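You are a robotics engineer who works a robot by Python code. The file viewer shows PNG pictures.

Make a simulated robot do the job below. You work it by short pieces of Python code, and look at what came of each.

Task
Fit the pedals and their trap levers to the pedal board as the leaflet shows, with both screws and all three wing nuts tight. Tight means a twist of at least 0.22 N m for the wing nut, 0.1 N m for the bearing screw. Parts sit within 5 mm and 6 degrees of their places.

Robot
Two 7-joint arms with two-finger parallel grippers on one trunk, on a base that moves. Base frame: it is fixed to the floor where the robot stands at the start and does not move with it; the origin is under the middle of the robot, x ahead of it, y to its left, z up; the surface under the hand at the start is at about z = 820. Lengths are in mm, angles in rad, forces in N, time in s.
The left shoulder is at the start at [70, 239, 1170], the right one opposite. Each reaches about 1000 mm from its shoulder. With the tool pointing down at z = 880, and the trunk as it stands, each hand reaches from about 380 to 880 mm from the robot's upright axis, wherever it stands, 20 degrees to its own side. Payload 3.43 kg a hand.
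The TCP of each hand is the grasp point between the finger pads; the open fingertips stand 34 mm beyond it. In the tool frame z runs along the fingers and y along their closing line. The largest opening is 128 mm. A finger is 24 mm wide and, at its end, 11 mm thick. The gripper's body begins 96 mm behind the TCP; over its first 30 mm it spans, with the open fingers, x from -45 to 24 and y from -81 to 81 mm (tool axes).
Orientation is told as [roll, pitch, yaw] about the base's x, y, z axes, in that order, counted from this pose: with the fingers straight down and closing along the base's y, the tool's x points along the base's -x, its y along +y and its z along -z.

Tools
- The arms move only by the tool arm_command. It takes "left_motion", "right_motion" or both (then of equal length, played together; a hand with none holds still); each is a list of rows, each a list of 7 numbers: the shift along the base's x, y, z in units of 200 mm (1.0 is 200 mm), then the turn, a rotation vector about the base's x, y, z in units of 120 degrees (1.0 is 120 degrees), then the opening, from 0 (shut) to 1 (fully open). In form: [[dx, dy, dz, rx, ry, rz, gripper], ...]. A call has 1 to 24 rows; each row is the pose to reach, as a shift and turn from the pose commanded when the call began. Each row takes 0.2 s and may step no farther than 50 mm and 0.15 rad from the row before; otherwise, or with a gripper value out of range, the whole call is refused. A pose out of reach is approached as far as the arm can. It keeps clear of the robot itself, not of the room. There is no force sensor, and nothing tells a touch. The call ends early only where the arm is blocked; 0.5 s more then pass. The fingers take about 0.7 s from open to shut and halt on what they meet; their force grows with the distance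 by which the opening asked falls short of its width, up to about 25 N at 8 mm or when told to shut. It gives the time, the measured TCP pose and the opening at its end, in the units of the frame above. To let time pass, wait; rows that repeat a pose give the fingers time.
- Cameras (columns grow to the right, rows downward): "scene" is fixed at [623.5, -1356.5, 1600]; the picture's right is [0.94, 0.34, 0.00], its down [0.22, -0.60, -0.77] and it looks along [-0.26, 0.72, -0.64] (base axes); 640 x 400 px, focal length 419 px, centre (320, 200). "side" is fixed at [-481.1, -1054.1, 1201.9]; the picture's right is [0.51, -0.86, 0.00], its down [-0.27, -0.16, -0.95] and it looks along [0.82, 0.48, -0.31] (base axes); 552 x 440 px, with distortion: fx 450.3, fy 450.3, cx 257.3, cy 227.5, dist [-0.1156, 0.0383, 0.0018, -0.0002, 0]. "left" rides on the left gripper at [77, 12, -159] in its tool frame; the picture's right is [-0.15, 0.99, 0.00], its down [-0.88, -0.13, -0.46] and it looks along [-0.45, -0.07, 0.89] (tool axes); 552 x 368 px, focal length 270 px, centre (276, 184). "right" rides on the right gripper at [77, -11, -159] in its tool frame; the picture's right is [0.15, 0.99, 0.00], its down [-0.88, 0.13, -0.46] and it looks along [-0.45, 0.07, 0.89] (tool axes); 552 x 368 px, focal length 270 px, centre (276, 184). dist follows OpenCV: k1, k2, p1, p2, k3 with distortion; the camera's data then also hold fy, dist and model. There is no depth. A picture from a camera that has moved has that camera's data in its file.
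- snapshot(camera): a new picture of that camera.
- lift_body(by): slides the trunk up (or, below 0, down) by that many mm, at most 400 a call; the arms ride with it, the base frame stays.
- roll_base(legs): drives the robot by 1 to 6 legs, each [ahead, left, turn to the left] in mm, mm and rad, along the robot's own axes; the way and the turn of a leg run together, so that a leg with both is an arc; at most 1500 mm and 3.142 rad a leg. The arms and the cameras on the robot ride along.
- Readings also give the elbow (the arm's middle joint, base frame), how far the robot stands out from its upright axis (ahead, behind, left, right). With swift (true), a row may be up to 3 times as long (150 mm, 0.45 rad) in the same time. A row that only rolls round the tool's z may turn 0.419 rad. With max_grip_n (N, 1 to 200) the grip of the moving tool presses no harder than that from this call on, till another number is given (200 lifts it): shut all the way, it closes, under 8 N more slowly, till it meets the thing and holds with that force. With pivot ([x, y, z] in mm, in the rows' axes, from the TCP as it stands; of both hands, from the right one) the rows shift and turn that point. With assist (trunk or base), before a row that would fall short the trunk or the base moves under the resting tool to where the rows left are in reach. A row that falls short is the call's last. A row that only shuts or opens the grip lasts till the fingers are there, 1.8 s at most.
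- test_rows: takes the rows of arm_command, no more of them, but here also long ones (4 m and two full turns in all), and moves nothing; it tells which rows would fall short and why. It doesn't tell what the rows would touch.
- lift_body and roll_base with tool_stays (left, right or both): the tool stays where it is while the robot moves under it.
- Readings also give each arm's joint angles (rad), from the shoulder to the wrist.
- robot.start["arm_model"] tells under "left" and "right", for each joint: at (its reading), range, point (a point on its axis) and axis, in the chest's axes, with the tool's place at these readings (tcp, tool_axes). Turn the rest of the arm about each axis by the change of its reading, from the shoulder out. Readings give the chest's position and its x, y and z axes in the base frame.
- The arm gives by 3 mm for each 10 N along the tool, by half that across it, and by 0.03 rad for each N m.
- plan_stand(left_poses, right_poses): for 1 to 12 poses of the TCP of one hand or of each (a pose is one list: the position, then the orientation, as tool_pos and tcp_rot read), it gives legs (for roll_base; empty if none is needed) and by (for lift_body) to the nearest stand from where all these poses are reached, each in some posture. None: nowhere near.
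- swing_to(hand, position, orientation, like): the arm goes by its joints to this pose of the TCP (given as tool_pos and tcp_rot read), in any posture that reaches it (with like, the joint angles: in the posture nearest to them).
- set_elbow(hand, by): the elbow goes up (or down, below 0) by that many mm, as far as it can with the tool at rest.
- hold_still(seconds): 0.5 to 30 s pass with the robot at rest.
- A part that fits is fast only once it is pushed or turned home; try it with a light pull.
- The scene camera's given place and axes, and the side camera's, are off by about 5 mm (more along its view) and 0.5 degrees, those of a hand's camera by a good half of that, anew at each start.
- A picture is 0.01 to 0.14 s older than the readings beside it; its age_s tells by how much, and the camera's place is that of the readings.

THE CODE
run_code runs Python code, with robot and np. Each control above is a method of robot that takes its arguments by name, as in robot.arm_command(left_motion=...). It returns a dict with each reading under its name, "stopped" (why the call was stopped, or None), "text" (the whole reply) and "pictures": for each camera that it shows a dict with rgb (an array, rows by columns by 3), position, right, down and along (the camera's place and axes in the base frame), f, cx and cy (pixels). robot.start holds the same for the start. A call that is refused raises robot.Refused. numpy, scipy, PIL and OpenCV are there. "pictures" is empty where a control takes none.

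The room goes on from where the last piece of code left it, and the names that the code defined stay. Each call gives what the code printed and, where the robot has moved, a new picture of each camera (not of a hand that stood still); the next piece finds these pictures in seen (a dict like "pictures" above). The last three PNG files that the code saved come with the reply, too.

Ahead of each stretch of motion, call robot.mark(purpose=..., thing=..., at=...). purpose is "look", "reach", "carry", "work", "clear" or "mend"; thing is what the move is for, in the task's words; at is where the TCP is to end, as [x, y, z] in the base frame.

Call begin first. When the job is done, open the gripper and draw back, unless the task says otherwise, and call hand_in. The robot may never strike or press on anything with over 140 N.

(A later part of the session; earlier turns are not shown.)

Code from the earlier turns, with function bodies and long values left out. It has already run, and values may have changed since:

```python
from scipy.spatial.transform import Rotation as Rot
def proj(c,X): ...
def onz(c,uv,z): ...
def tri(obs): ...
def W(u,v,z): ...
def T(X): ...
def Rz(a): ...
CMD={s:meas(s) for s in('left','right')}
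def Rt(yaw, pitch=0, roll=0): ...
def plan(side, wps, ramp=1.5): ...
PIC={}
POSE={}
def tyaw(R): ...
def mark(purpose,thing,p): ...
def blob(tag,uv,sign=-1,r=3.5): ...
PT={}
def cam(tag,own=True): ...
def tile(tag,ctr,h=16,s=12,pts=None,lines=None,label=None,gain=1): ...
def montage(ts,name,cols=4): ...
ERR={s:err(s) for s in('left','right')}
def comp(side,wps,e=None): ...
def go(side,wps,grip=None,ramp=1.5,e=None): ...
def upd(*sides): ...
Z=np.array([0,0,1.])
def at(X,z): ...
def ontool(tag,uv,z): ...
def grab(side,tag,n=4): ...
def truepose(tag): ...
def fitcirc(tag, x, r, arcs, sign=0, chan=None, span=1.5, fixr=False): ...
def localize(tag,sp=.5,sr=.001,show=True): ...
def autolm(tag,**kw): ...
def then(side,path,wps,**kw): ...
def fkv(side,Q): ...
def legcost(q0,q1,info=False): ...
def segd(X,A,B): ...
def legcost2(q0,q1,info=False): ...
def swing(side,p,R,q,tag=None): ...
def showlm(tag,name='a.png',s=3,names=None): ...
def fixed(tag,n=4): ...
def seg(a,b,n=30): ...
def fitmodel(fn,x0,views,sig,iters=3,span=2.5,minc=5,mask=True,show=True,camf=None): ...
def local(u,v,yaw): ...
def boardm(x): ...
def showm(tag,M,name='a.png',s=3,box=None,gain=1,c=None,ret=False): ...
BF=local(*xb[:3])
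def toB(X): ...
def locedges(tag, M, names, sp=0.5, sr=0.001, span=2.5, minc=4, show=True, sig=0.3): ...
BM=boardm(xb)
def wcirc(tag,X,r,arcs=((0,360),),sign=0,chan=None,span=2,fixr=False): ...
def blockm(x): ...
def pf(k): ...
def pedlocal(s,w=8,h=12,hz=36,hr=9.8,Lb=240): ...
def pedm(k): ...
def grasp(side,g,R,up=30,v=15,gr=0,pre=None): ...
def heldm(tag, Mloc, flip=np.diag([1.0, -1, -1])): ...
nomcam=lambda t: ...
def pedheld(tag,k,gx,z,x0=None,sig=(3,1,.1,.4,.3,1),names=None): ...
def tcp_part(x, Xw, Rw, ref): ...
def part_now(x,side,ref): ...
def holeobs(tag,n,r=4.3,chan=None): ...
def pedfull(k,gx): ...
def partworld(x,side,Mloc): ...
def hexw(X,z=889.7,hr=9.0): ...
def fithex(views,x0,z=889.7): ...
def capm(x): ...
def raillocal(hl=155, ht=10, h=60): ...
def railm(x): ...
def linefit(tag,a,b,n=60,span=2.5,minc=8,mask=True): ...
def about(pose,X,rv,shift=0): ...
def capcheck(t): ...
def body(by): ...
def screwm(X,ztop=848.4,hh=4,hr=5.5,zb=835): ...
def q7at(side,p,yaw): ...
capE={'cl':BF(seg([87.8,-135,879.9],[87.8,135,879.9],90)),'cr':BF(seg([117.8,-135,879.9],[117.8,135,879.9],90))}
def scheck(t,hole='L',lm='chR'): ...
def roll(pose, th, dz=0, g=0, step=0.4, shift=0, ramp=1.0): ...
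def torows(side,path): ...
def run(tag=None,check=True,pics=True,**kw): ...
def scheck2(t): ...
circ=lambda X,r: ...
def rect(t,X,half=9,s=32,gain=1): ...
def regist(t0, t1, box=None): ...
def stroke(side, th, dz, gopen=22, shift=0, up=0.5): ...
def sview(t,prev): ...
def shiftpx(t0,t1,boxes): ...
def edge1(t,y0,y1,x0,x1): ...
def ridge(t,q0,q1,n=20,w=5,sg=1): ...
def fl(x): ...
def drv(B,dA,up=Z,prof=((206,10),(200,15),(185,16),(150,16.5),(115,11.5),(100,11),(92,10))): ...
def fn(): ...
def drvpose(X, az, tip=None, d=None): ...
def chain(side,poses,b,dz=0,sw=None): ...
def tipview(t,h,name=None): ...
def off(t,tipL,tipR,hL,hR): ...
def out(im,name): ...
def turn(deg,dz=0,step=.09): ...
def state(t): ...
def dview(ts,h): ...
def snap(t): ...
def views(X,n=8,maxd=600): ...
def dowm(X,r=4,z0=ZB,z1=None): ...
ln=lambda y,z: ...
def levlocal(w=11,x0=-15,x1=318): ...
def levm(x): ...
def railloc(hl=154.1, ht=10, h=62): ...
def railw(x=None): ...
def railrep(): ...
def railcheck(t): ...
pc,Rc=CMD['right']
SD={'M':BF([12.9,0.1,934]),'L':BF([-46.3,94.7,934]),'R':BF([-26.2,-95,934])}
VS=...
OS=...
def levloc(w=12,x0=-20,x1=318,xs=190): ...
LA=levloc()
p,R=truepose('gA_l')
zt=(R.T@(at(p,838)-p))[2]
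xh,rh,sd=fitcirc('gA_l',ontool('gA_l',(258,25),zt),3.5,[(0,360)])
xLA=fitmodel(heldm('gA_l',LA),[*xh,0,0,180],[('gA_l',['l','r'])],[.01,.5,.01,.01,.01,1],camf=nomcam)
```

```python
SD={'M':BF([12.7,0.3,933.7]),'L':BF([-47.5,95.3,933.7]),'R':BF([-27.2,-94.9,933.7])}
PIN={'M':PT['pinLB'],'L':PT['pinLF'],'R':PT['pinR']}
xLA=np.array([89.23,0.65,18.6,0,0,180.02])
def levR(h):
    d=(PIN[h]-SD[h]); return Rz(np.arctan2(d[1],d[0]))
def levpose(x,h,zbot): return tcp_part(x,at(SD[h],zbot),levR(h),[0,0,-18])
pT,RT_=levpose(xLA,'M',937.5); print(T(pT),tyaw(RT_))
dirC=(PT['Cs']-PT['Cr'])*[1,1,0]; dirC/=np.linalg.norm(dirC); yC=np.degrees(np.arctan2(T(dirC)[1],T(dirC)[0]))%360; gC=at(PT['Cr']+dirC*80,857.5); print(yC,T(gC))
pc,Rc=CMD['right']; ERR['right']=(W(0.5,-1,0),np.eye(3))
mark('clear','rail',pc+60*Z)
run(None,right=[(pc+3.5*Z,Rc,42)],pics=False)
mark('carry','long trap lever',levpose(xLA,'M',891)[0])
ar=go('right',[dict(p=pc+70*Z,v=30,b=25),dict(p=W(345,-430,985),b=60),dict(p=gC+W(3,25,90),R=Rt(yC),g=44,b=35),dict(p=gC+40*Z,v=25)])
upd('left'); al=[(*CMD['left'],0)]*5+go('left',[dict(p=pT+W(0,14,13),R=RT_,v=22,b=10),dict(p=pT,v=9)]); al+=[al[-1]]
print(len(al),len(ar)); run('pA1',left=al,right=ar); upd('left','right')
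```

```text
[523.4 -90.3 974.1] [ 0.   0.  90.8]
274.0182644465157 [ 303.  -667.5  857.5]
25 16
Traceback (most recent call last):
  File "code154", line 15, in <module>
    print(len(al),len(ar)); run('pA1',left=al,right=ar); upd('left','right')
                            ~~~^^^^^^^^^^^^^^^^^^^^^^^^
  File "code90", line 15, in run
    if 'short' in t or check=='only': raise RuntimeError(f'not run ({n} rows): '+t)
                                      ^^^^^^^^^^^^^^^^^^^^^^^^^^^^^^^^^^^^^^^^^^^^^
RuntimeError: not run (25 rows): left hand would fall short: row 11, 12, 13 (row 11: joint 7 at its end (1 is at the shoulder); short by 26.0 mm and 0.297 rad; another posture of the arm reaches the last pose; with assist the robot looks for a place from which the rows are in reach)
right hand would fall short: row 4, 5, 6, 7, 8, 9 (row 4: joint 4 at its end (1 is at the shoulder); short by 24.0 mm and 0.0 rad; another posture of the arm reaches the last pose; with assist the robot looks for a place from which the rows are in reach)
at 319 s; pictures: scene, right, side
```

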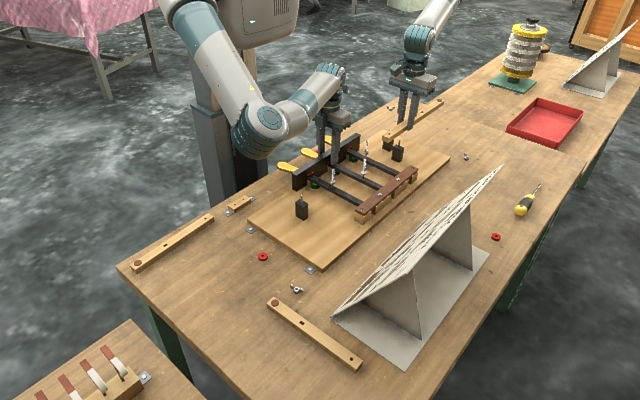

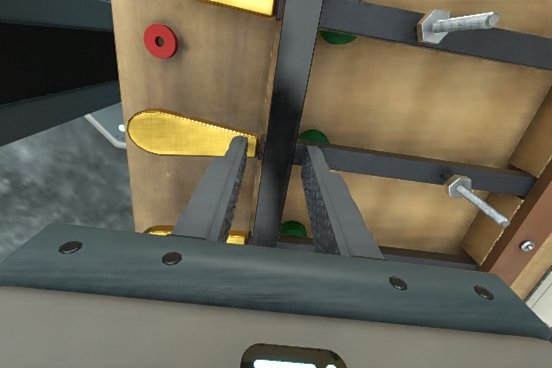

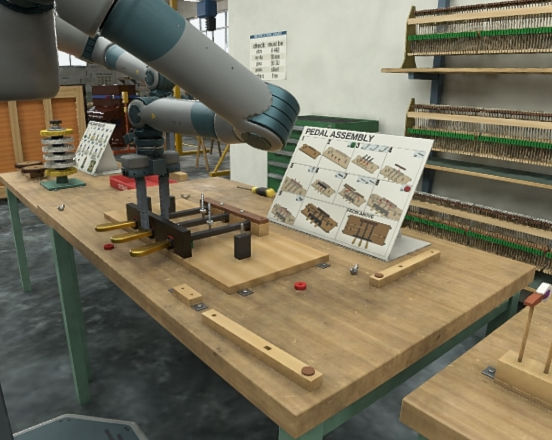

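```python
ERR['right']=(W(0.5,-1,0),np.eye(3))
ar=go('right',[dict(p=pc+62*Z,v=30,b=25),dict(p=W(445,-360,972),b=60),dict(p=W(425,-560,965),b=60),dict(p=gC+W(15,15,80),R=Rt(yC),g=44,b=35),dict(p=gC+40*Z,v=25)])
al=[(*CMD['left'],0)]*4+go('left',[dict(p=pT+W(0,14,13),R=RT_,v=22,b=10),dict(p=pT,v=9)]); al+=[al[-1]]
print(len(al),len(ar))
for kw in(dict(left=al),dict(right=ar),dict(left=al,right=ar)):
    try: run('pA1',check='only',**kw)
    except RuntimeError as e: print(list(kw),e)
print(tyaw(CMD['left'][1]),[tyaw(x[1]).round(1).tolist() for x in al[3::3]])
```

```text
24 17
['left'] not run (24 rows): left hand would fall short: row 19, 20, 21, 22, 23, 24 (row 19: joint 7 at its end (1 is at the shoulder); short by 14.0 mm and 0.157 rad; another posture of the arm reaches the last pose; with assist the robot looks for a place from which the rows are in reach)
['right'] not run (17 rows): every row is in reach
['left', 'right'] not run (24 rows): left hand would fall short: row 19, 20, 21, 22, 23, 24 (row 19: joint 7 at its end (1 is at the shoulder); short by 7.0 mm and 0.105 rad; another posture of the arm reaches the last pose; with assist the robot looks for a place from which the rows are in reach)
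[ 0.   0.  90.7] [[0.0, 0.0, 90.7], [-6.4, 3.1, 74.7], [-15.8, 4.2, 52.8], [-25.0, 1.8, 31.1], [-32.6, -3.8, 10.1], [-37.8, -11.8, -10.4], [-39.2, -15.7, -19.2]]
at 319 s; pictures: scene, side
```

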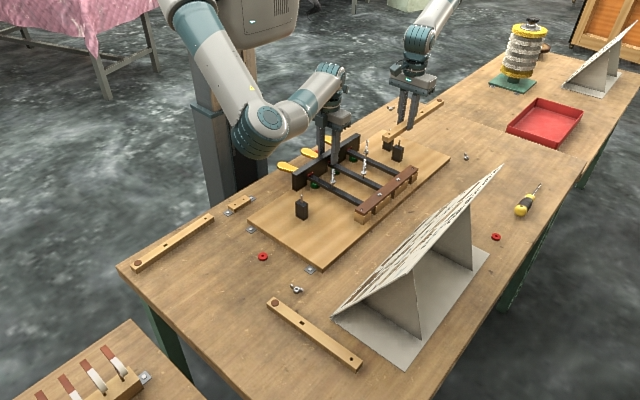

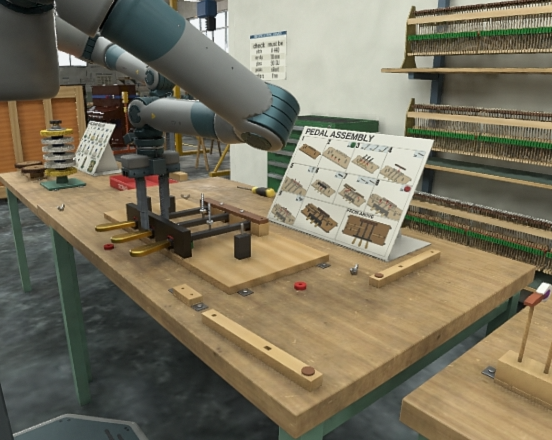

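```python
def usetrue(tag):
    s=PIC[tag]['cam']; c=PIC[tag]['cmd']
    if np.allclose(c[0],CMD[s][0],atol=1e-6) and np.allclose(c[1],CMD[s][1],atol=1e-8): POSE[s]=truepose(tag); upd(s)
_comp=comp
def comp(side,wps,e=None):
    ep,eR=e or ERR[side]
    assert np.linalg.norm(ep)<8 and Rot.from_matrix(eR).magnitude()<.035,('bad ERR',side,ep)
    return _comp(side,wps,e)
grab('left','x'); upd('left'); print(T(ERR['left'][0]))
al=[(*CMD['left'],0)]*4+go('left',[dict(p=pT+W(0,14,13),R=RT_,v=22,b=10),dict(p=pT,v=9)]); al+=[al[-1]]
print(len(al),len(ar),[tyaw(x[1]).round(1).tolist() for x in al[3::3]],T(al[-1][0]),T(ar[-1][0]),tyaw(ar[-1][1]))
run('pA1',left=al,right=ar); upd('left','right')
```

```text
[-0.4  0.5 -0.1]
14 17 [[0.0, 0.0, 90.7], [0.0, -0.1, 90.9], [0.0, -0.2, 91.1], [0.0, -0.2, 91.1]] [523.8 -90.8 974.2] [ 302.5 -666.5  897.5] [  0.   0. -86.]
left tcp [523.05, -90.55, 974.74] rot [-0.22, -0.22, 91.02] | err [-0.77, 0.22, 0.58] [0.06, -0.24, -0.07] | grip 23.5 q [1.39, 0.54, -1.86, 2.05, -1.9, 1.32, 0.02] t 324.1
right tcp [302.99, -667.52, 897.55] rot [-0.06, -0.04, -86.2] | err [0.46, -0.98, 0.05] [-0.05, 0.06, -0.22] | grip 43.7 q [0.85, 1.55, -1.79, 2.29, -2.31, 0.93, -0.65] t 324.1
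at 324 s; pictures: scene, right, left, side
```

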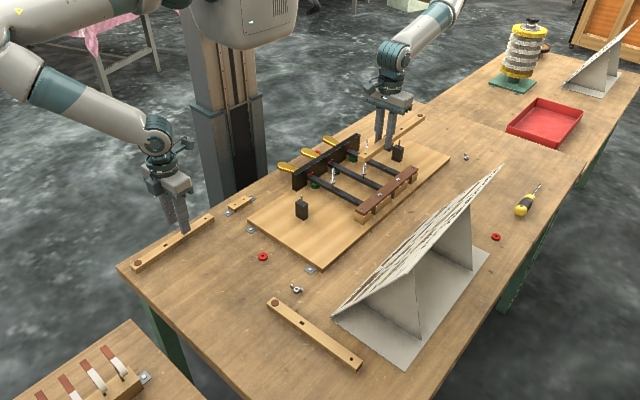

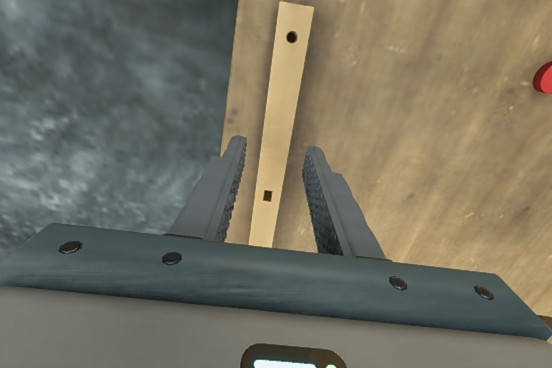

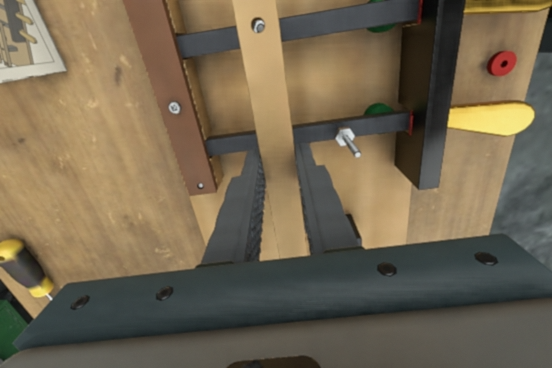

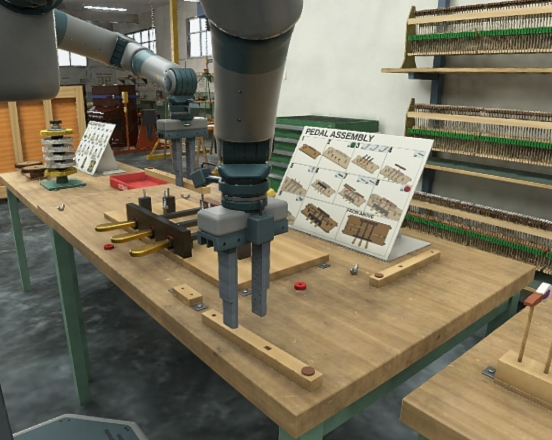

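```python
grab('left','pA1_l',8)
def levcheck(t,side,x,h,Mloc,names=('back','cl','cr'),xs=None,lm={}):
    autolm(t,**lm); locedges(t,{**BM,**capE},list(names),minc=3)
    xs=xs or np.linalg.norm((PIN[h]-SD[h])[:2])
    a=part_now(x,side,[0,0,-18])[0]; b=part_now(x,side,[xs,0,-18])[0]
    print('hole',np.round(toB(a),2).tolist(),'off',np.round(toB(a)[:2]-toB(SD[h])[:2],2).tolist(),'slot',np.round(toB(b),2).tolist(),'off',np.round(toB(b)[:2]-toB(PIN[h])[:2],2).tolist(),'err',T(ERR[side][0]))
    hb=heldm(t,{'t':np.array(circ(np.zeros(3),3.75)),'b':np.array(circ(np.array([0,0,-18.]),3.75))})(x); c0=nomcam(t)
    return tile(t,proj(c0,hb['t']).mean(0),12,26,lines=[proj(c0,m) for m in hb.values()],pts=proj(cam(t),[SD[h]]),gain=1.1)
t1=levcheck('pA1_l','left',xLA,'M',LA,lm=dict(R1=-3))
autolm('pA1_r',Cr=-5,Cs=-4); localize('pA1_r')
xC=fitmodel(levm,[*T(PT['Cr'])[:2],yC,12,-22,224],[('pA1_r',['l','r','e0'])],[.3,.01,.2,.3,2,.01])
montage([t1,showm('pA1_r',levm(xC),s=3,box=(180,0,380,260),ret=True)],fn(),2)
```

```text
pA1_l dp [-0.41, -0.52, 0.35] [-0.01, -0.01, -0.03] back(41)-0.64 cl(51)0.36 cr(57)0.01 {'R1': [-0.1, -0.1]}
hole [13.0, -0.18, 937.25] off [0.3, -0.48] slot [12.17, 189.69, 937.94] off [-0.19, -0.48] err [-0.4 -0.2  0. ]
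pA1_r dp [0.02, 0.07, 0.21] [0.0, 0.0, -0.01] {'Cr': [0.0, 0.1], 'Cs': [-0.0, -0.1]}
x [297.53, -587.73, 274.02, 11.89, -22.0, 224.0] 
sd [0.12, 0.01, 0.08, 0.08, 2.0, 0.01]
pA1_r:l(80) 0.00  pA1_r:r(79) 0.02
at 324 s; pictures: p27.png
```

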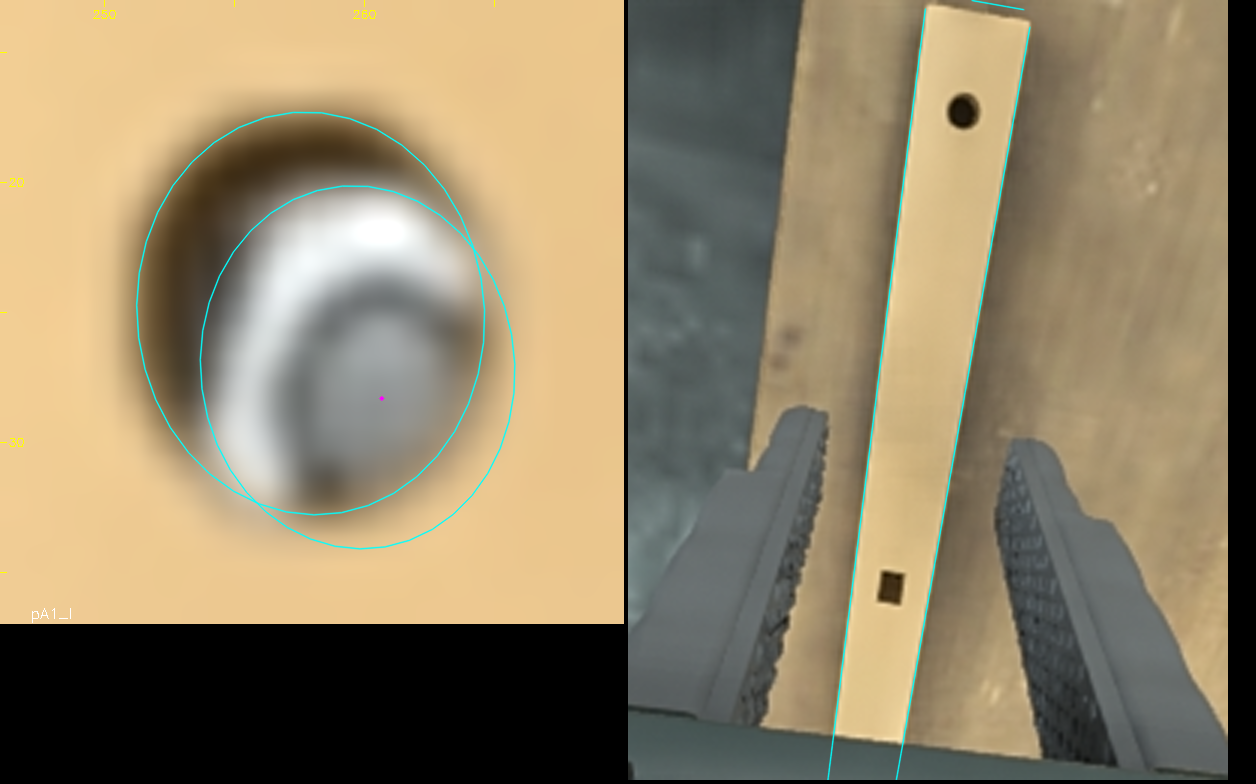

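```python
pT,RT_=levpose(xLA,'M',917.8)
al=go('left',[dict(p=at(pT,POSE['left'][0][2]-2.5),R=RT_,v=3,b=1),dict(p=pT,v=6)])
gC=at(local(*xC[:3])([80,0,0]),857.3)
ar=go('right',[dict(p=gC,R=Rt(xC[2]),v=12)])
run('pA2',left=al,right=ar); upd('left','right')
t1=levcheck('pA2_l','left',xLA,'M',LA,lm=dict(R1=-3))
montage([t1,showm('pA2_r',levm(xC),s=3,box=(180,0,380,260),ret=True)],fn(),2)
```

```text
left tcp [524.28, -90.37, 955.1] rot [0.32, 0.2, 90.99] | err [0.41, -0.22, 0.72] [-0.16, 0.1, 0.05] | grip 23.5 q [1.36, 0.54, -1.86, 2.02, -1.92, 1.29, 0.0] t 325.5
right tcp [301.74, -667.55, 857.29] rot [0.26, 0.28, -85.75] | err [-0.88, -1.16, -0.12] [0.24, -0.18, 0.01] | grip 43.7 q [0.79, 1.48, -1.81, 2.2, -2.38, 0.86, -0.61] t 325.5
pA2_l dp [-0.35, 0.42, 0.17] [-0.0, -0.09, -0.01] back(22)-1.04 cl(49)0.35 cr(56)0.28 {'R1': [0.0, 0.1]}
hole [13.71, 0.53, 918.85] off [1.01, 0.23] slot [12.79, 190.4, 918.21] off [0.43, 0.23] err [0.5 0.2 0.8]
at 326 s; pictures: scene, right, left, side, p28.png
```

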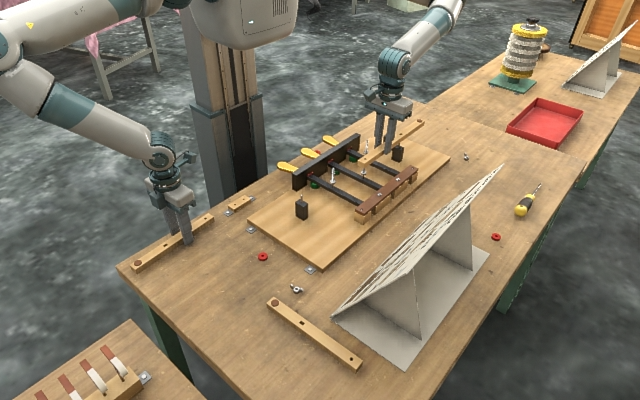

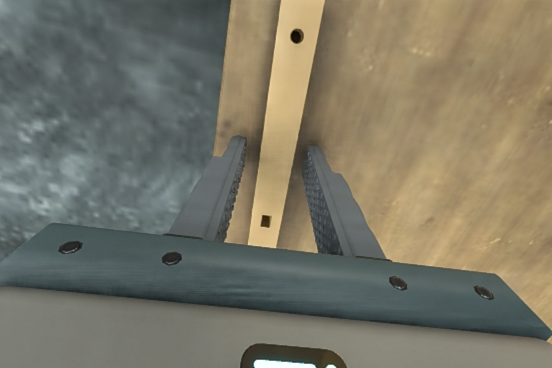

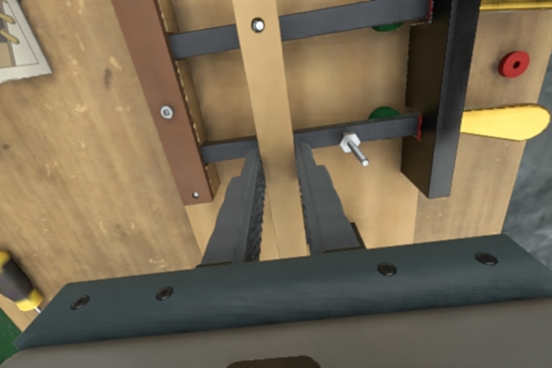

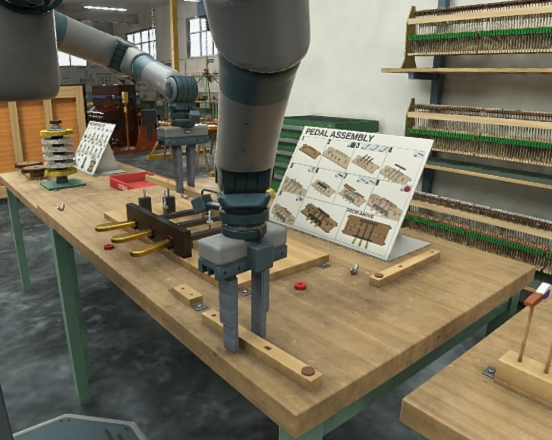

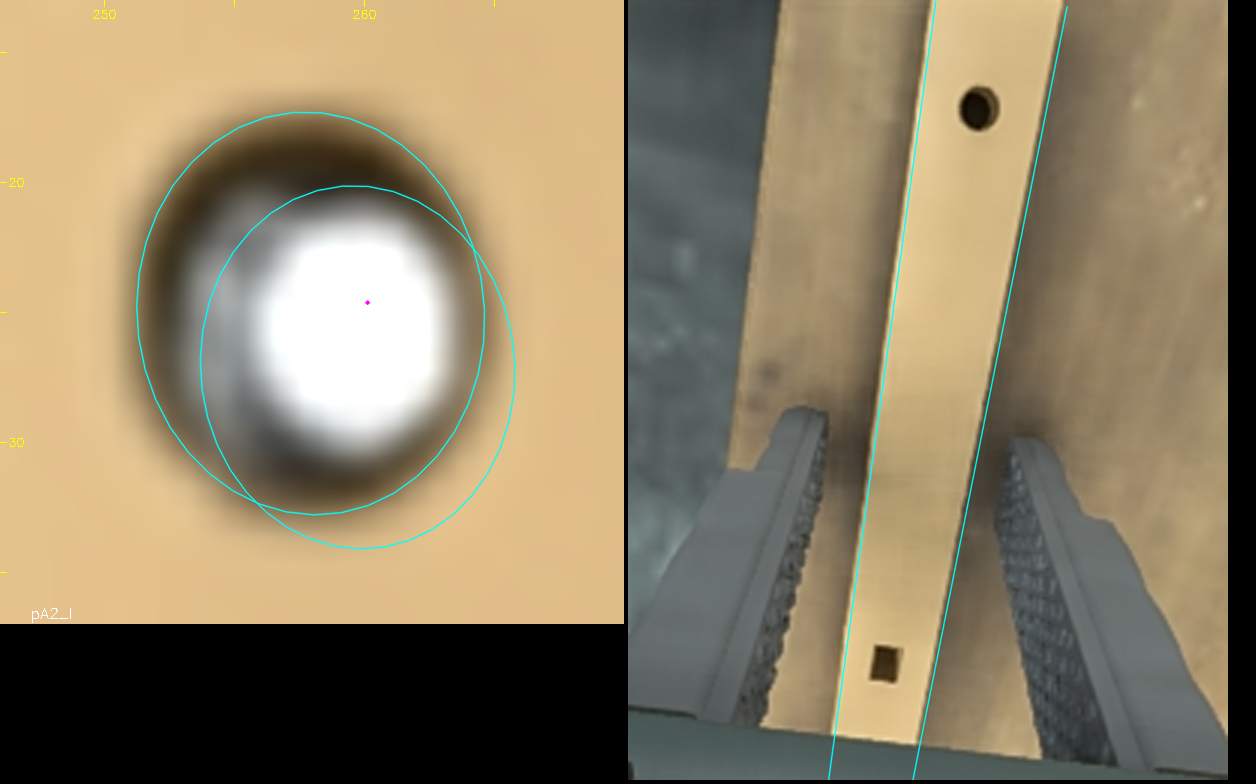

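```python
pc,Rc=CMD['left']; pr_,Rr_=CMD['right']
al=plan('left',[dict(p=pc+W(-.55,-.1,-1.5),v=2,b=.5),dict(p=pc+W(-.55,-.1,-11),v=3.5)],1.0)
run('pA3',left=al,right=[(pr_+W(.6,0,0),Rr_,44)]+[(pr_+W(.6,0,0),Rr_,0)]); upd('left','right')
t1=levcheck('pA3_l','left',xLA,'M',LA,lm=dict(R1=-3))
fixed('sceneX',6); X,R=part_now(xLA,'left',[0,0,0]); Mw={n:X+Pp@R.T for n,Pp in LA.items()}
montage([t1,showm('sceneX',Mw,s=9,box=(350,108,440,178),ret=True)],fn(),2)
```

```text
left tcp [522.38, -89.67, 943.03] rot [0.24, 0.12, 90.97] | err [-0.94, 0.58, -0.35] [-0.07, 0.02, 0.03] | grip 23.5 q [1.34, 0.53, -1.87, 2.01, -1.94, 1.28, 0.0] t 327.0
right tcp [304.41, -666.91, 856.97] rot [0.16, 0.25, -85.7] | err [1.19, -0.51, -0.44] [0.2, -0.08, 0.06] | grip 23.4 q [0.8, 1.48, -1.81, 2.2, -2.38, 0.86, -0.61] t 327.0
pA3_l dp [-0.93, 0.33, -0.85] [-0.02, -0.03, 0.02] back(3)-0.34 cl(49)0.24 cr(55)0.09 {'R1': [0.1, 0.0]}
hole [12.57, 0.61, 907.53] off [-0.13, 0.31] slot [11.71, 190.49, 907.1] off [-0.64, 0.31] err [-0.1  0.3  0.5]
at 327 s; pictures: scene, right, left, side, p29.png
```

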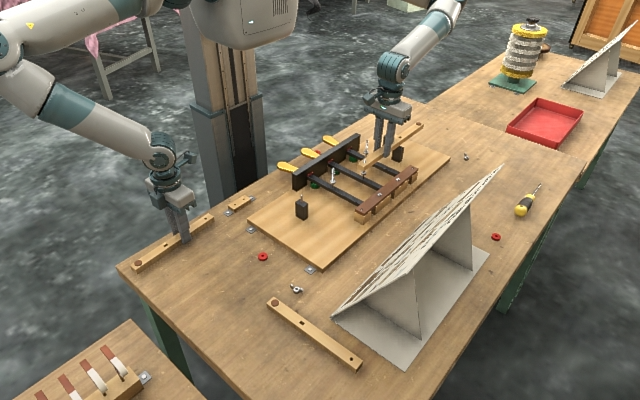

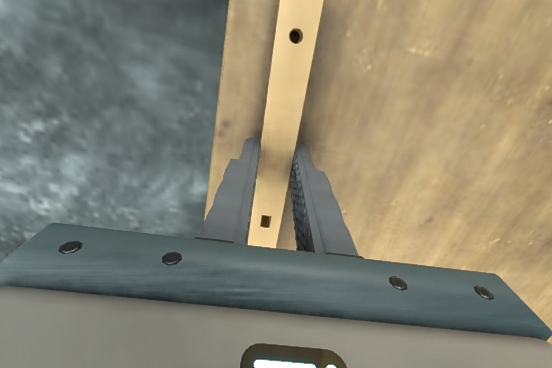

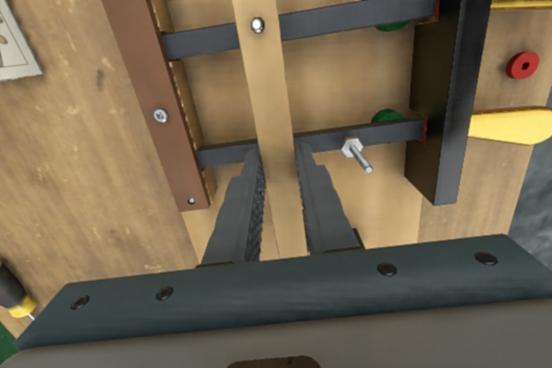

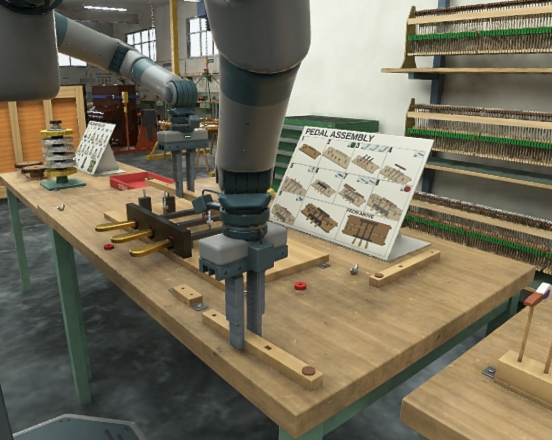

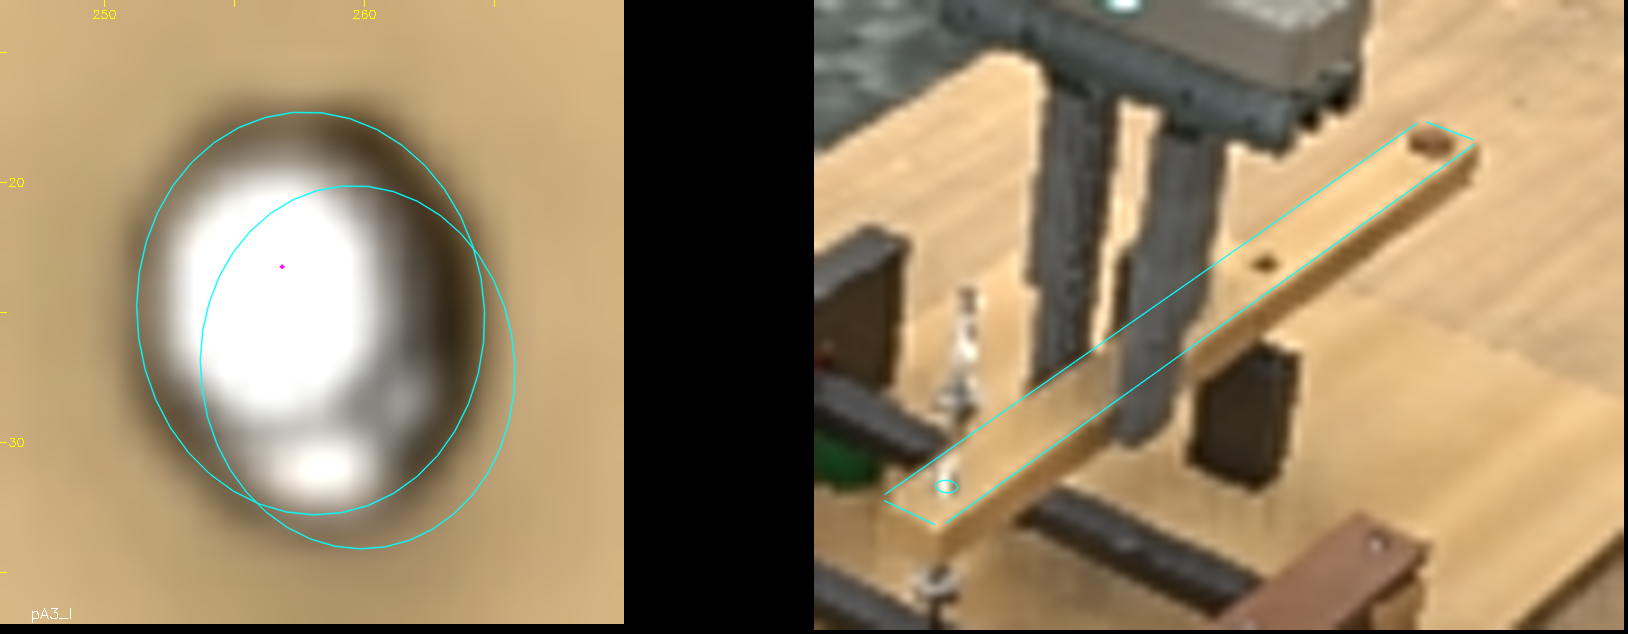

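```python
autolm('pA3_r',Cr=-5); 
p,R=PIC['pA3_r']['tcp']; ztC=(R.T@(at(p,838)-p))[2]
LC=levloc(12,-20,224); xh,rh,sd=fitcirc('pA3_r',ontool('pA3_r',(295.5,36),ztC),3.7,[(0,360)]); xs_=ontool('pA3_r',blob('pA3_r',(266,221),-1,6),ztC); print(xh,rh,sd,xs_)
xLC=fitmodel(heldm('pA3_r',LC),[*xh,0,0,180],[('pA3_r',['l','r'])],[.01,.5,.01,.01,.01,1],camf=nomcam)
pc,Rc=CMD['left']; pr_,Rr_=CMD['right']
al=plan('left',[dict(p=pc+W(.3,-.1,-18.5),v=5)],1.0)
ar=plan('right',[dict(p=pr_+20*Z,v=14,b=8),dict(p=pr_+W(20,12,62),v=25)],1.0)
run('pA4',left=al,right=ar); upd('left','right')
t1=levcheck('pA4_l','left',xLA,'M',LA,lm=dict(R1=-3))
fixed('sceneX',6); X,R=part_now(xLA,'left',[0,0,0]); Mw={n:X+Pp@R.T for n,Pp in LA.items()}
montage([t1,showm('sceneX',Mw,s=9,box=(350,108,440,178),ret=True)],fn(),2)
```

```text
[80.2  0.2 19. ] 3.8018106690394617 0.06 [-49.4  -0.3  19. ]
x [80.25, 0.11, 18.97, 0.0, -0.0, 180.17] 
sd [0.01, 0.09, 0.01, 0.01, 0.01, 0.1]
pA3_r:l(48) -0.22  pA3_r:r(30) 0.26
left tcp [522.84, -90.5, 926.6] rot [0.11, 0.06, 91.02] | err [-0.78, -0.14, 1.72] [-0.01, -0.1, 0.08] | grip 23.5 q [1.31, 0.52, -1.88, 1.98, -1.97, 1.27, -0.0] t 328.5
right tcp [321.68, -655.01, 919.0] rot [0.07, 0.43, -85.58] | err [-1.54, -0.61, -0.41] [0.38, 0.02, 0.18] | grip 23.4 q [0.87, 1.55, -1.72, 2.32, -2.23, 1.0, -0.68] t 328.5
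pA4_l dp [-0.75, 0.37, -0.4] [-0.01, -0.03, 0.0] back(3)-0.47 cl(48)0.24 cr(55)0.07 {'R1': [0.1, 0.0]}
hole [13.0, 0.11, 890.6] off [0.3, -0.19] slot [12.04, 189.99, 890.4] off [-0.32, -0.19] err [-0.1 -0.1  2.2]
at 328 s; pictures: scene, right, left, side, p30.png
```

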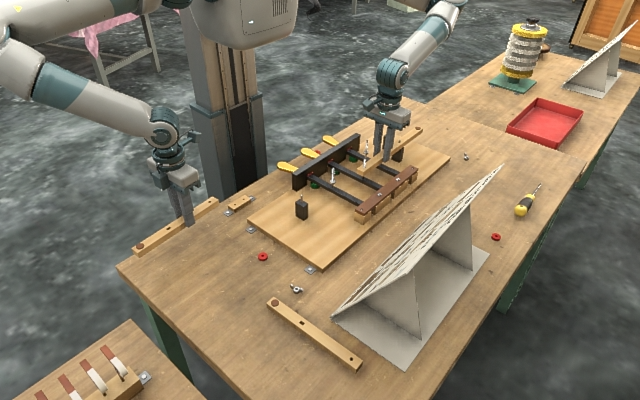

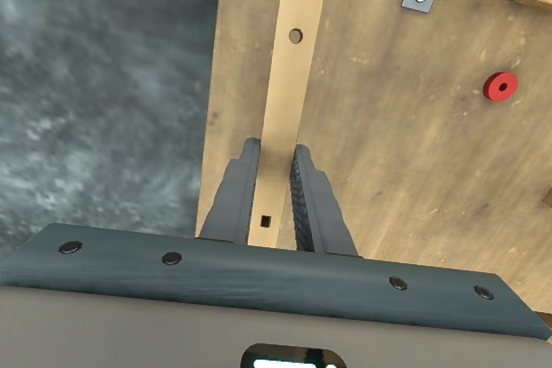

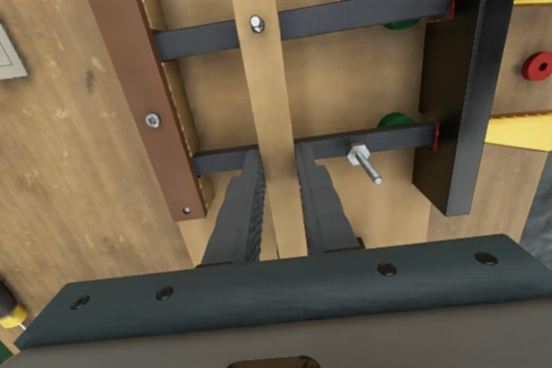

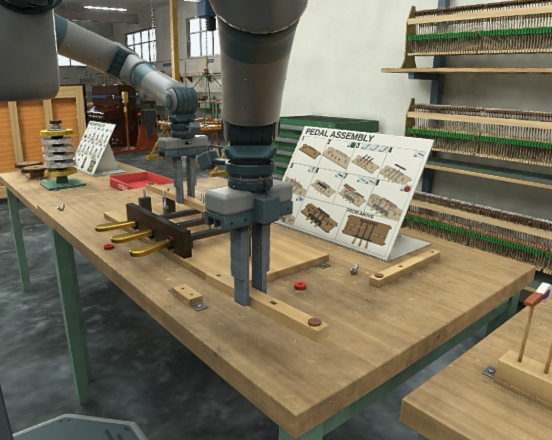

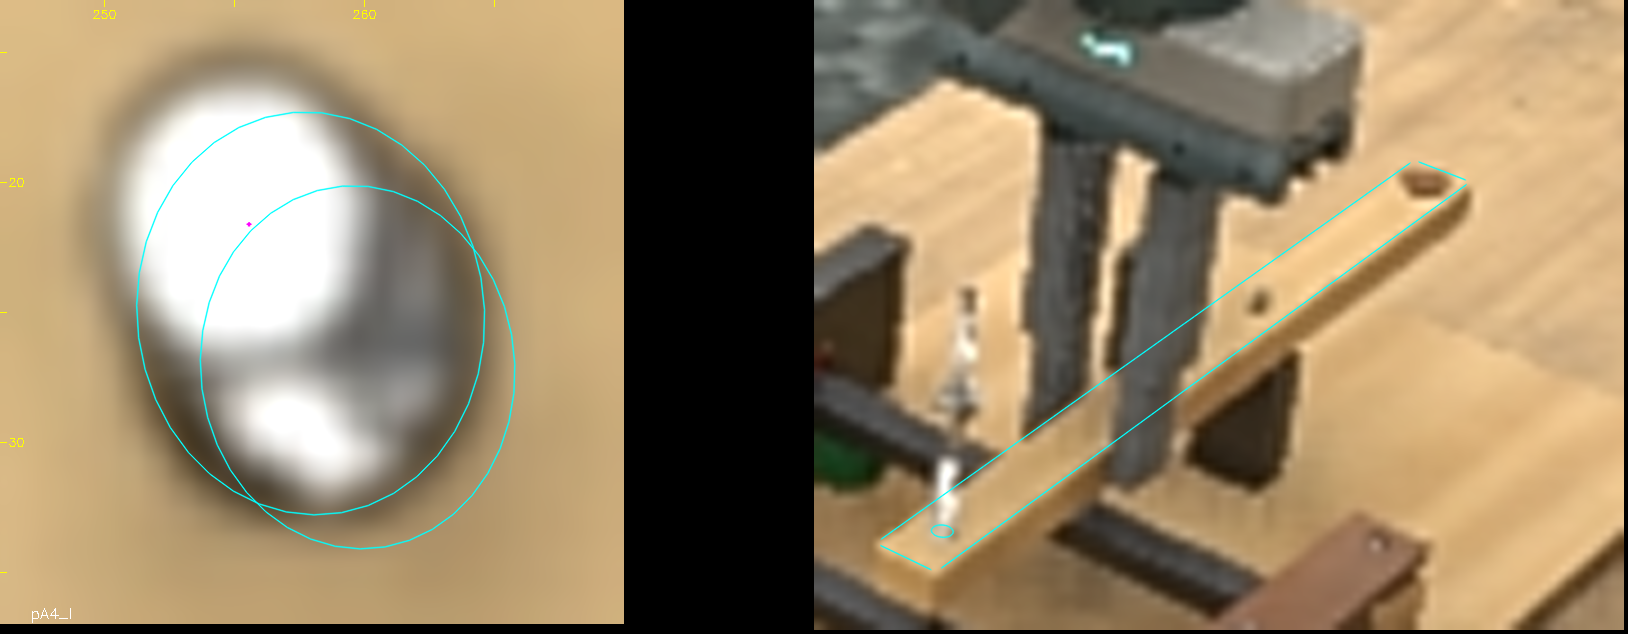

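```python
pc,Rc=CMD['left']
mark('clear','long trap lever',pc+60*Z)
run(None,left=[(pc+1.5*Z,Rc,40)],pics=False); ERR['left']=(W(-.4,0,0),np.eye(3))
xLC=np.array([80.25,0.15,19,0,0,180.2])
pT,RT_=levpose(xLC,'R',937.8); print(T(pT),tyaw(RT_))
mark('carry','short trap lever',levpose(xLC,'R',890.5)[0])
gR1=at(PT['R1'],856.3)
al=go('left',[dict(p=pc+62*Z,v=25,b=22),dict(p=W(420,-108,984),R=Rt(90),v=35),dict(p=W(335,-118,950),v=30,b=25),dict(p=gR1+W(3,0,52),v=25,b=10),dict(p=gR1+36*Z,v=15)])
ERR['right']=(W(0.3,-.6,-.4),np.eye(3))
ar=go('right',[dict(p=W(440,-530,985),R=RT_,b=60),dict(p=pT+W(-3,-25,14),v=35,b=14),dict(p=pT,v=10)]); ar+=[ar[-1]]
print(len(al),len(ar)); run('pC1',left=al,right=ar); upd('left','right')
t1=levcheck('pC1_r','right',xLC,'R',LC,names=('back','cl','cr','right'))
autolm('pC1_l',R1=-5); 
montage([t1,tile('pC1_l',proj(cam('pC1_l'),PT['R1'])[0],26,12,pts=proj(cam('pC1_l'),[PT['R1']]),lines=[proj(cam('pC1_l'),circ(at(PT['R1'],828),12))])],fn(),2)
```

```text
[ 487.  -355.5  974.8] [  0.    0.  -88.7]
14 14
left tcp [287.06, -121.06, 893.91] rot [-0.09, 0.06, 90.11] | err [-0.63, 0.34, 1.61] [-0.06, -0.09, 0.11] | grip 40.2 q [1.05, 0.36, -2.08, 2.41, -2.41, 1.54, 0.63] t 332.5
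right tcp [485.89, -354.52, 975.61] rot [0.3, 0.07, -88.89] | err [-0.81, 0.35, 0.41] [0.07, -0.3, -0.15] | grip 23.4 q [1.17, 0.7, -1.62, 2.2, -2.01, 1.51, -0.07] t 332.5
pC1_r dp [0.32, 0.06, -0.02] [-0.04, 0.04, -0.07] back(29)-0.36 cl(28)0.15 cr(30)0.08 {}
hole [-27.59, -93.76, 938.75] off [-0.39, 1.14] slot [-27.35, -223.49, 938.5] off [-0.89, 1.14] err [-0.6  0.5  0.4]
at 333 s; pictures: scene, right, left, side, p31.png
```

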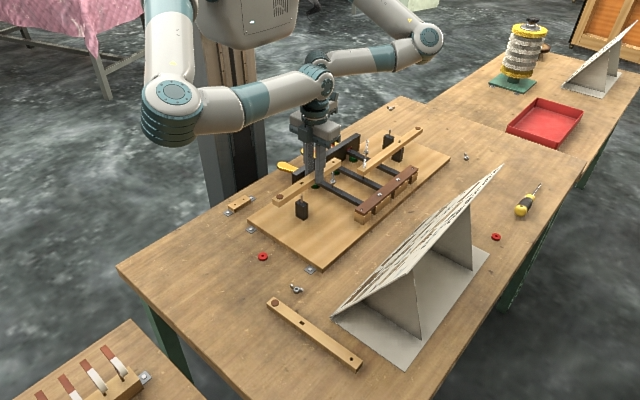

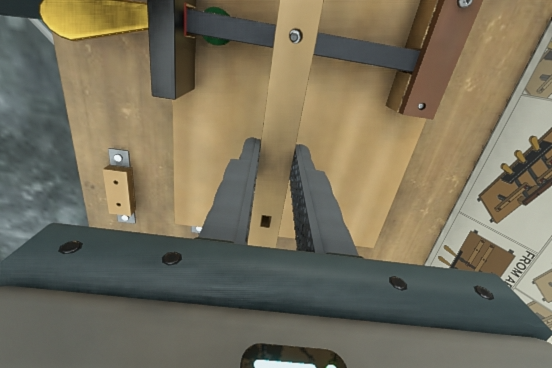

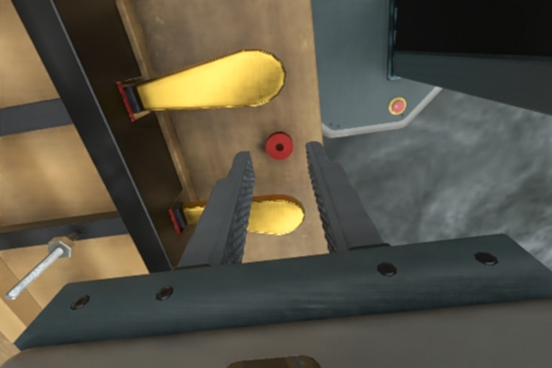

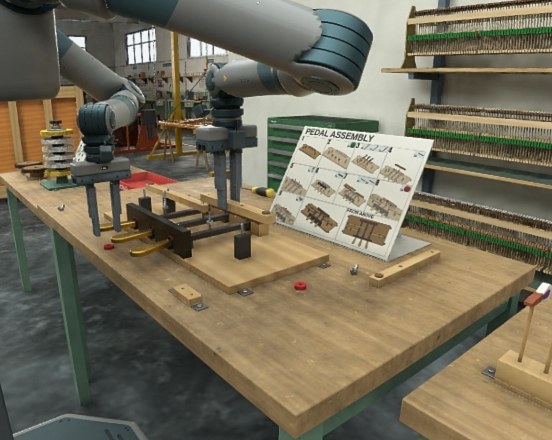

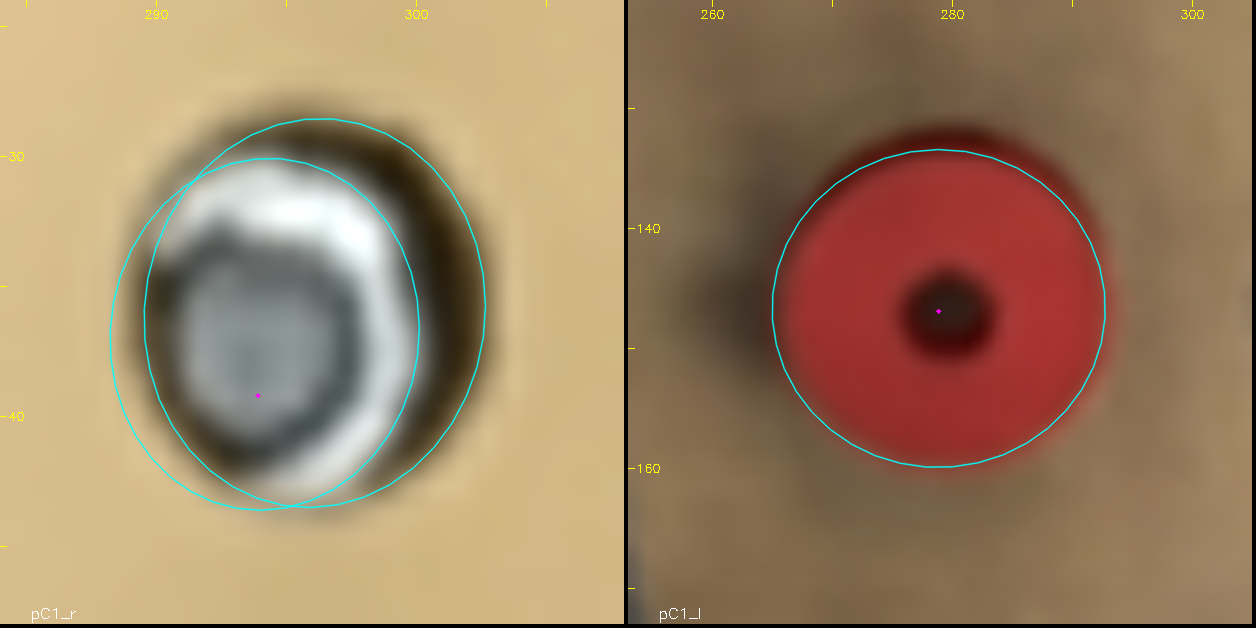

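```python
pc,Rc=CMD['right']; X=part_now(xLC,'right',[0,0,-18])[0]-ERR['right'][0]
p2,R2_=about((pc,Rc),X,np.radians(.2)*Z,W(.45,0,0))
ar=plan('right',[dict(p=p2-3*Z,R=R2_,v=3,b=1),dict(p=p2-20.7*Z,v=6)],1.2)
Xw,rw=wcirc('pC1_l',onz(cam('pC1_l'),(279.7,147),828),3.4); print(T(Xw),rw)
al=go('left',[dict(p=at(Xw,856.0),R=Rt(90),v=10)]); al+=[al[-1]]
run('pC2',left=al,right=ar); upd('left','right')
t1=levcheck('pC2_r','right',xLC,'R',LC,names=('back','cl','cr'))
q=blob('pC2_l',(279,161),-1,6); print(q,ontool('pC2_l',q,POSE['left'][0][2]-828))
montage([t1,tile('pC2_l',(279,161),40,8),tile('pC2_r',(266,221),12,26,pts=proj(cam('pC2_r'),[PIN['R']]),gain=1.3)],fn(),3)
```

```text
[ 286.6 -121.   828. ] 3.3689768038912487
left tcp [287.68, -121.09, 854.79] rot [-0.06, 0.09, 90.11] | err [0.41, 0.23, 0.41] [-0.15, -0.16, 0.22] | grip 40.2 q [1.0, 0.37, -2.11, 2.32, -2.47, 1.48, 0.58] t 334.2
right tcp [487.42, -354.33, 953.72] rot [0.23, 0.12, -88.85] | err [-0.01, 0.54, -0.78] [0.13, -0.23, -0.31] | grip 23.4 q [1.14, 0.69, -1.63, 2.16, -2.05, 1.48, -0.08] t 334.2
pC2_r dp [0.31, 0.1, -0.1] [-0.04, 0.04, -0.07] back(29)-0.34 cl(27)0.13 cr(29)0.15 {}
hole [-26.16, -93.55, 917.04] off [1.04, 1.35] slot [-25.83, -223.28, 916.66] off [0.62, 1.35] err [ 0.2  0.6 -0.7]
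[279.9 164.7] [ 0.2  0.4 26.8]
at 334 s; pictures: scene, right, left, side, p32.png
```

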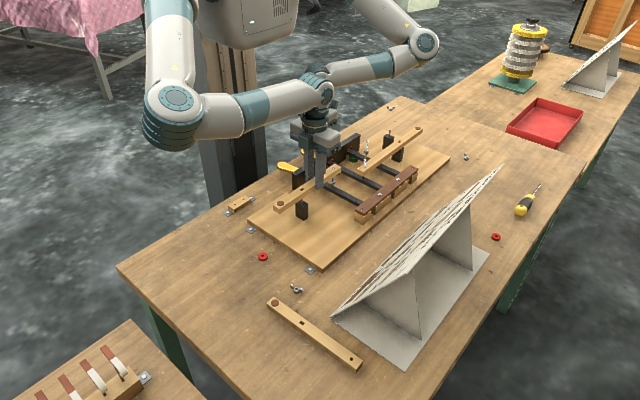

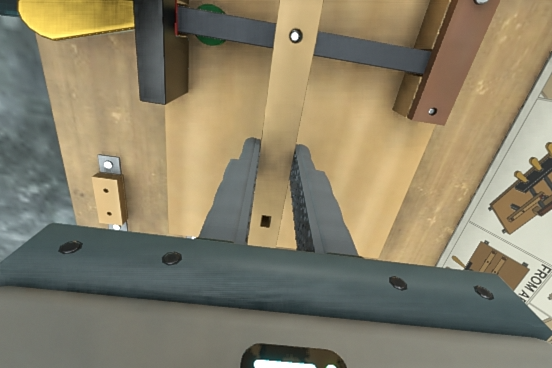

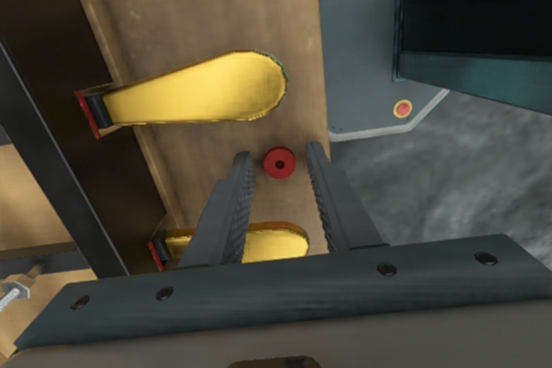

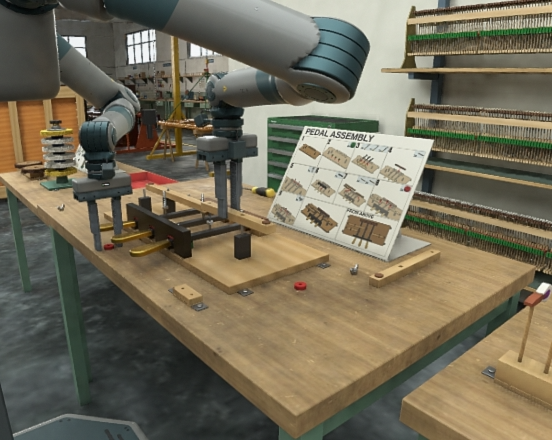

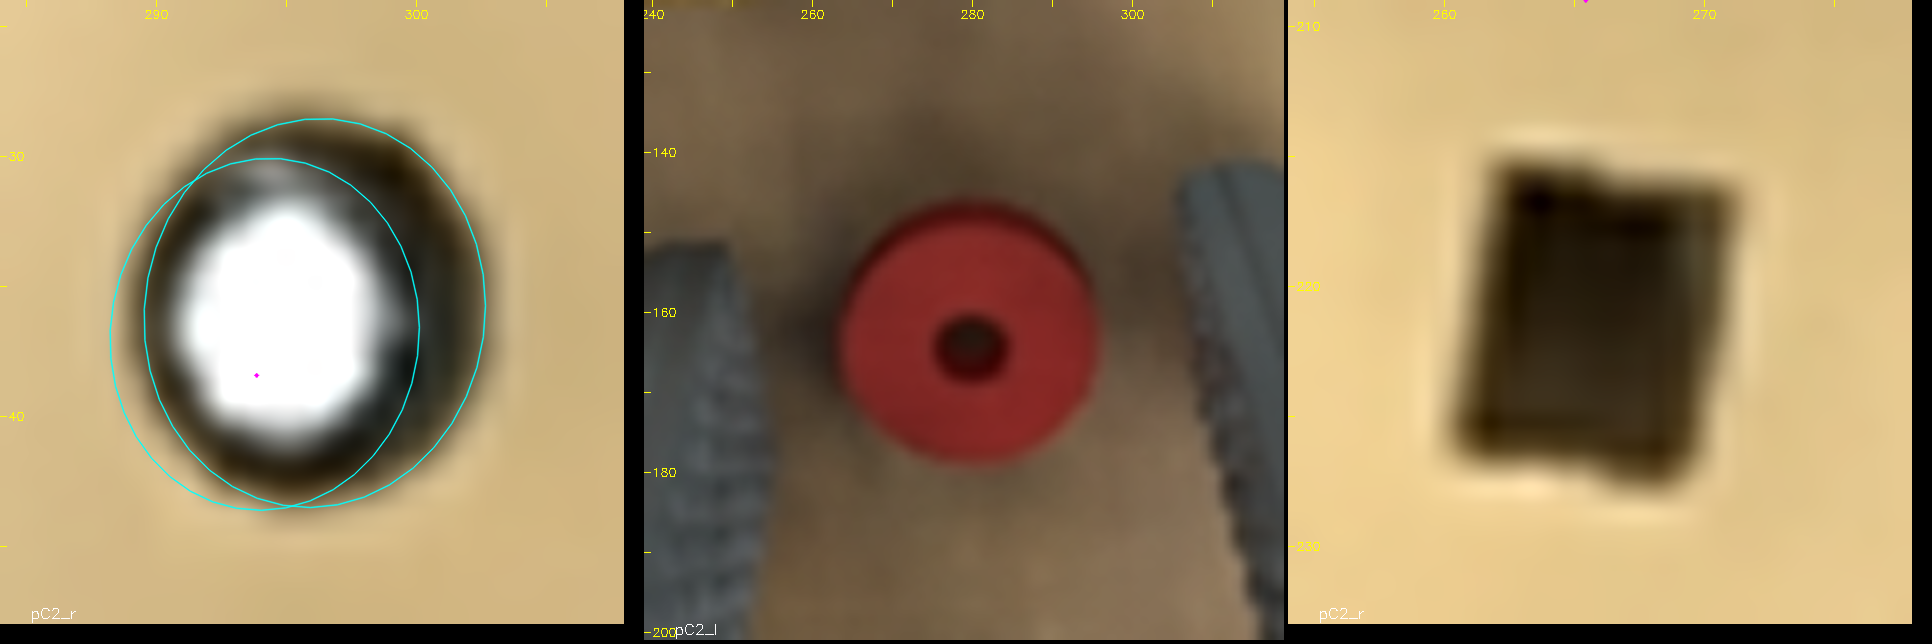

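```python
pc,Rc=CMD['right']
run('pC3',right=plan('right',[dict(p=pc+W(-.4,0,-1),v=2,b=.4),dict(p=pc+W(-.4,0,-9.5),v=3.5)],1.0)); upd('right')
assert abs(ERR['right'][0][2]+.3)<1.6 and Rot.from_matrix(ERR['right'][1]).magnitude()<.009
pc,Rc=CMD['right']; zb=part_now(xLC,'right',[0,0,-18])[0][2]
run('pC4',right=plan('right',[dict(p=pc-(zb-889.2)*Z,v=5)],1.0)); upd('right')
t1=levcheck('pC4','right',xLC,'R',LC,names=('back','cl','cr'))
pl,Rl=CMD['left']; mark('reach','red washer',POSE['left'][0])
run('gR1',left=[(pl+.9*Z,Rl,36),(pl+.9*Z,Rl,0),(pl+.9*Z,Rl,0)],max_grip_n=12); upd('left')
montage([t1,tile('gR1',(279,161),40,8),tile('pC4',(266,221),12,26,pts=proj(cam('pC4'),[PIN['R']]),gain=1.3)],fn(),3)
```

```text
right tcp [486.62, -354.56, 945.48] rot [0.21, 0.05, -88.88] | err [-0.41, 0.31, 0.48] [0.06, -0.21, -0.34] | grip 23.4 q [1.12, 0.69, -1.64, 2.15, -2.06, 1.47, -0.09] t 335.3
right tcp [485.76, -354.42, 926.46] rot [0.17, 0.22, -88.81] | err [-1.27, 0.44, 0.82] [0.23, -0.16, -0.26] | grip 23.4 q [1.09, 0.68, -1.65, 2.12, -2.1, 1.45, -0.1] t 336.7
pC4 dp [0.62, 0.24, -0.32] [-0.06, 0.02, -0.11] back(27)-0.38 cl(27)0.07 cr(28)0.15 {}
hole [-27.54, -93.48, 890.18] off [-0.34, 1.42] slot [-27.18, -223.21, 889.53] off [-0.72, 1.42] err [-0.7  0.6  1.1]
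left tcp [285.77, -121.53, 856.18] rot [0.21, -0.09, 89.76] | err [-1.5, -0.22, 0.89] [0.03, 0.12, -0.13] | grip 23.2 q [1.0, 0.37, -2.11, 2.32, -2.47, 1.48, 0.58] t 338.7
at 339 s; pictures: scene, right, left, side, p33.png
```

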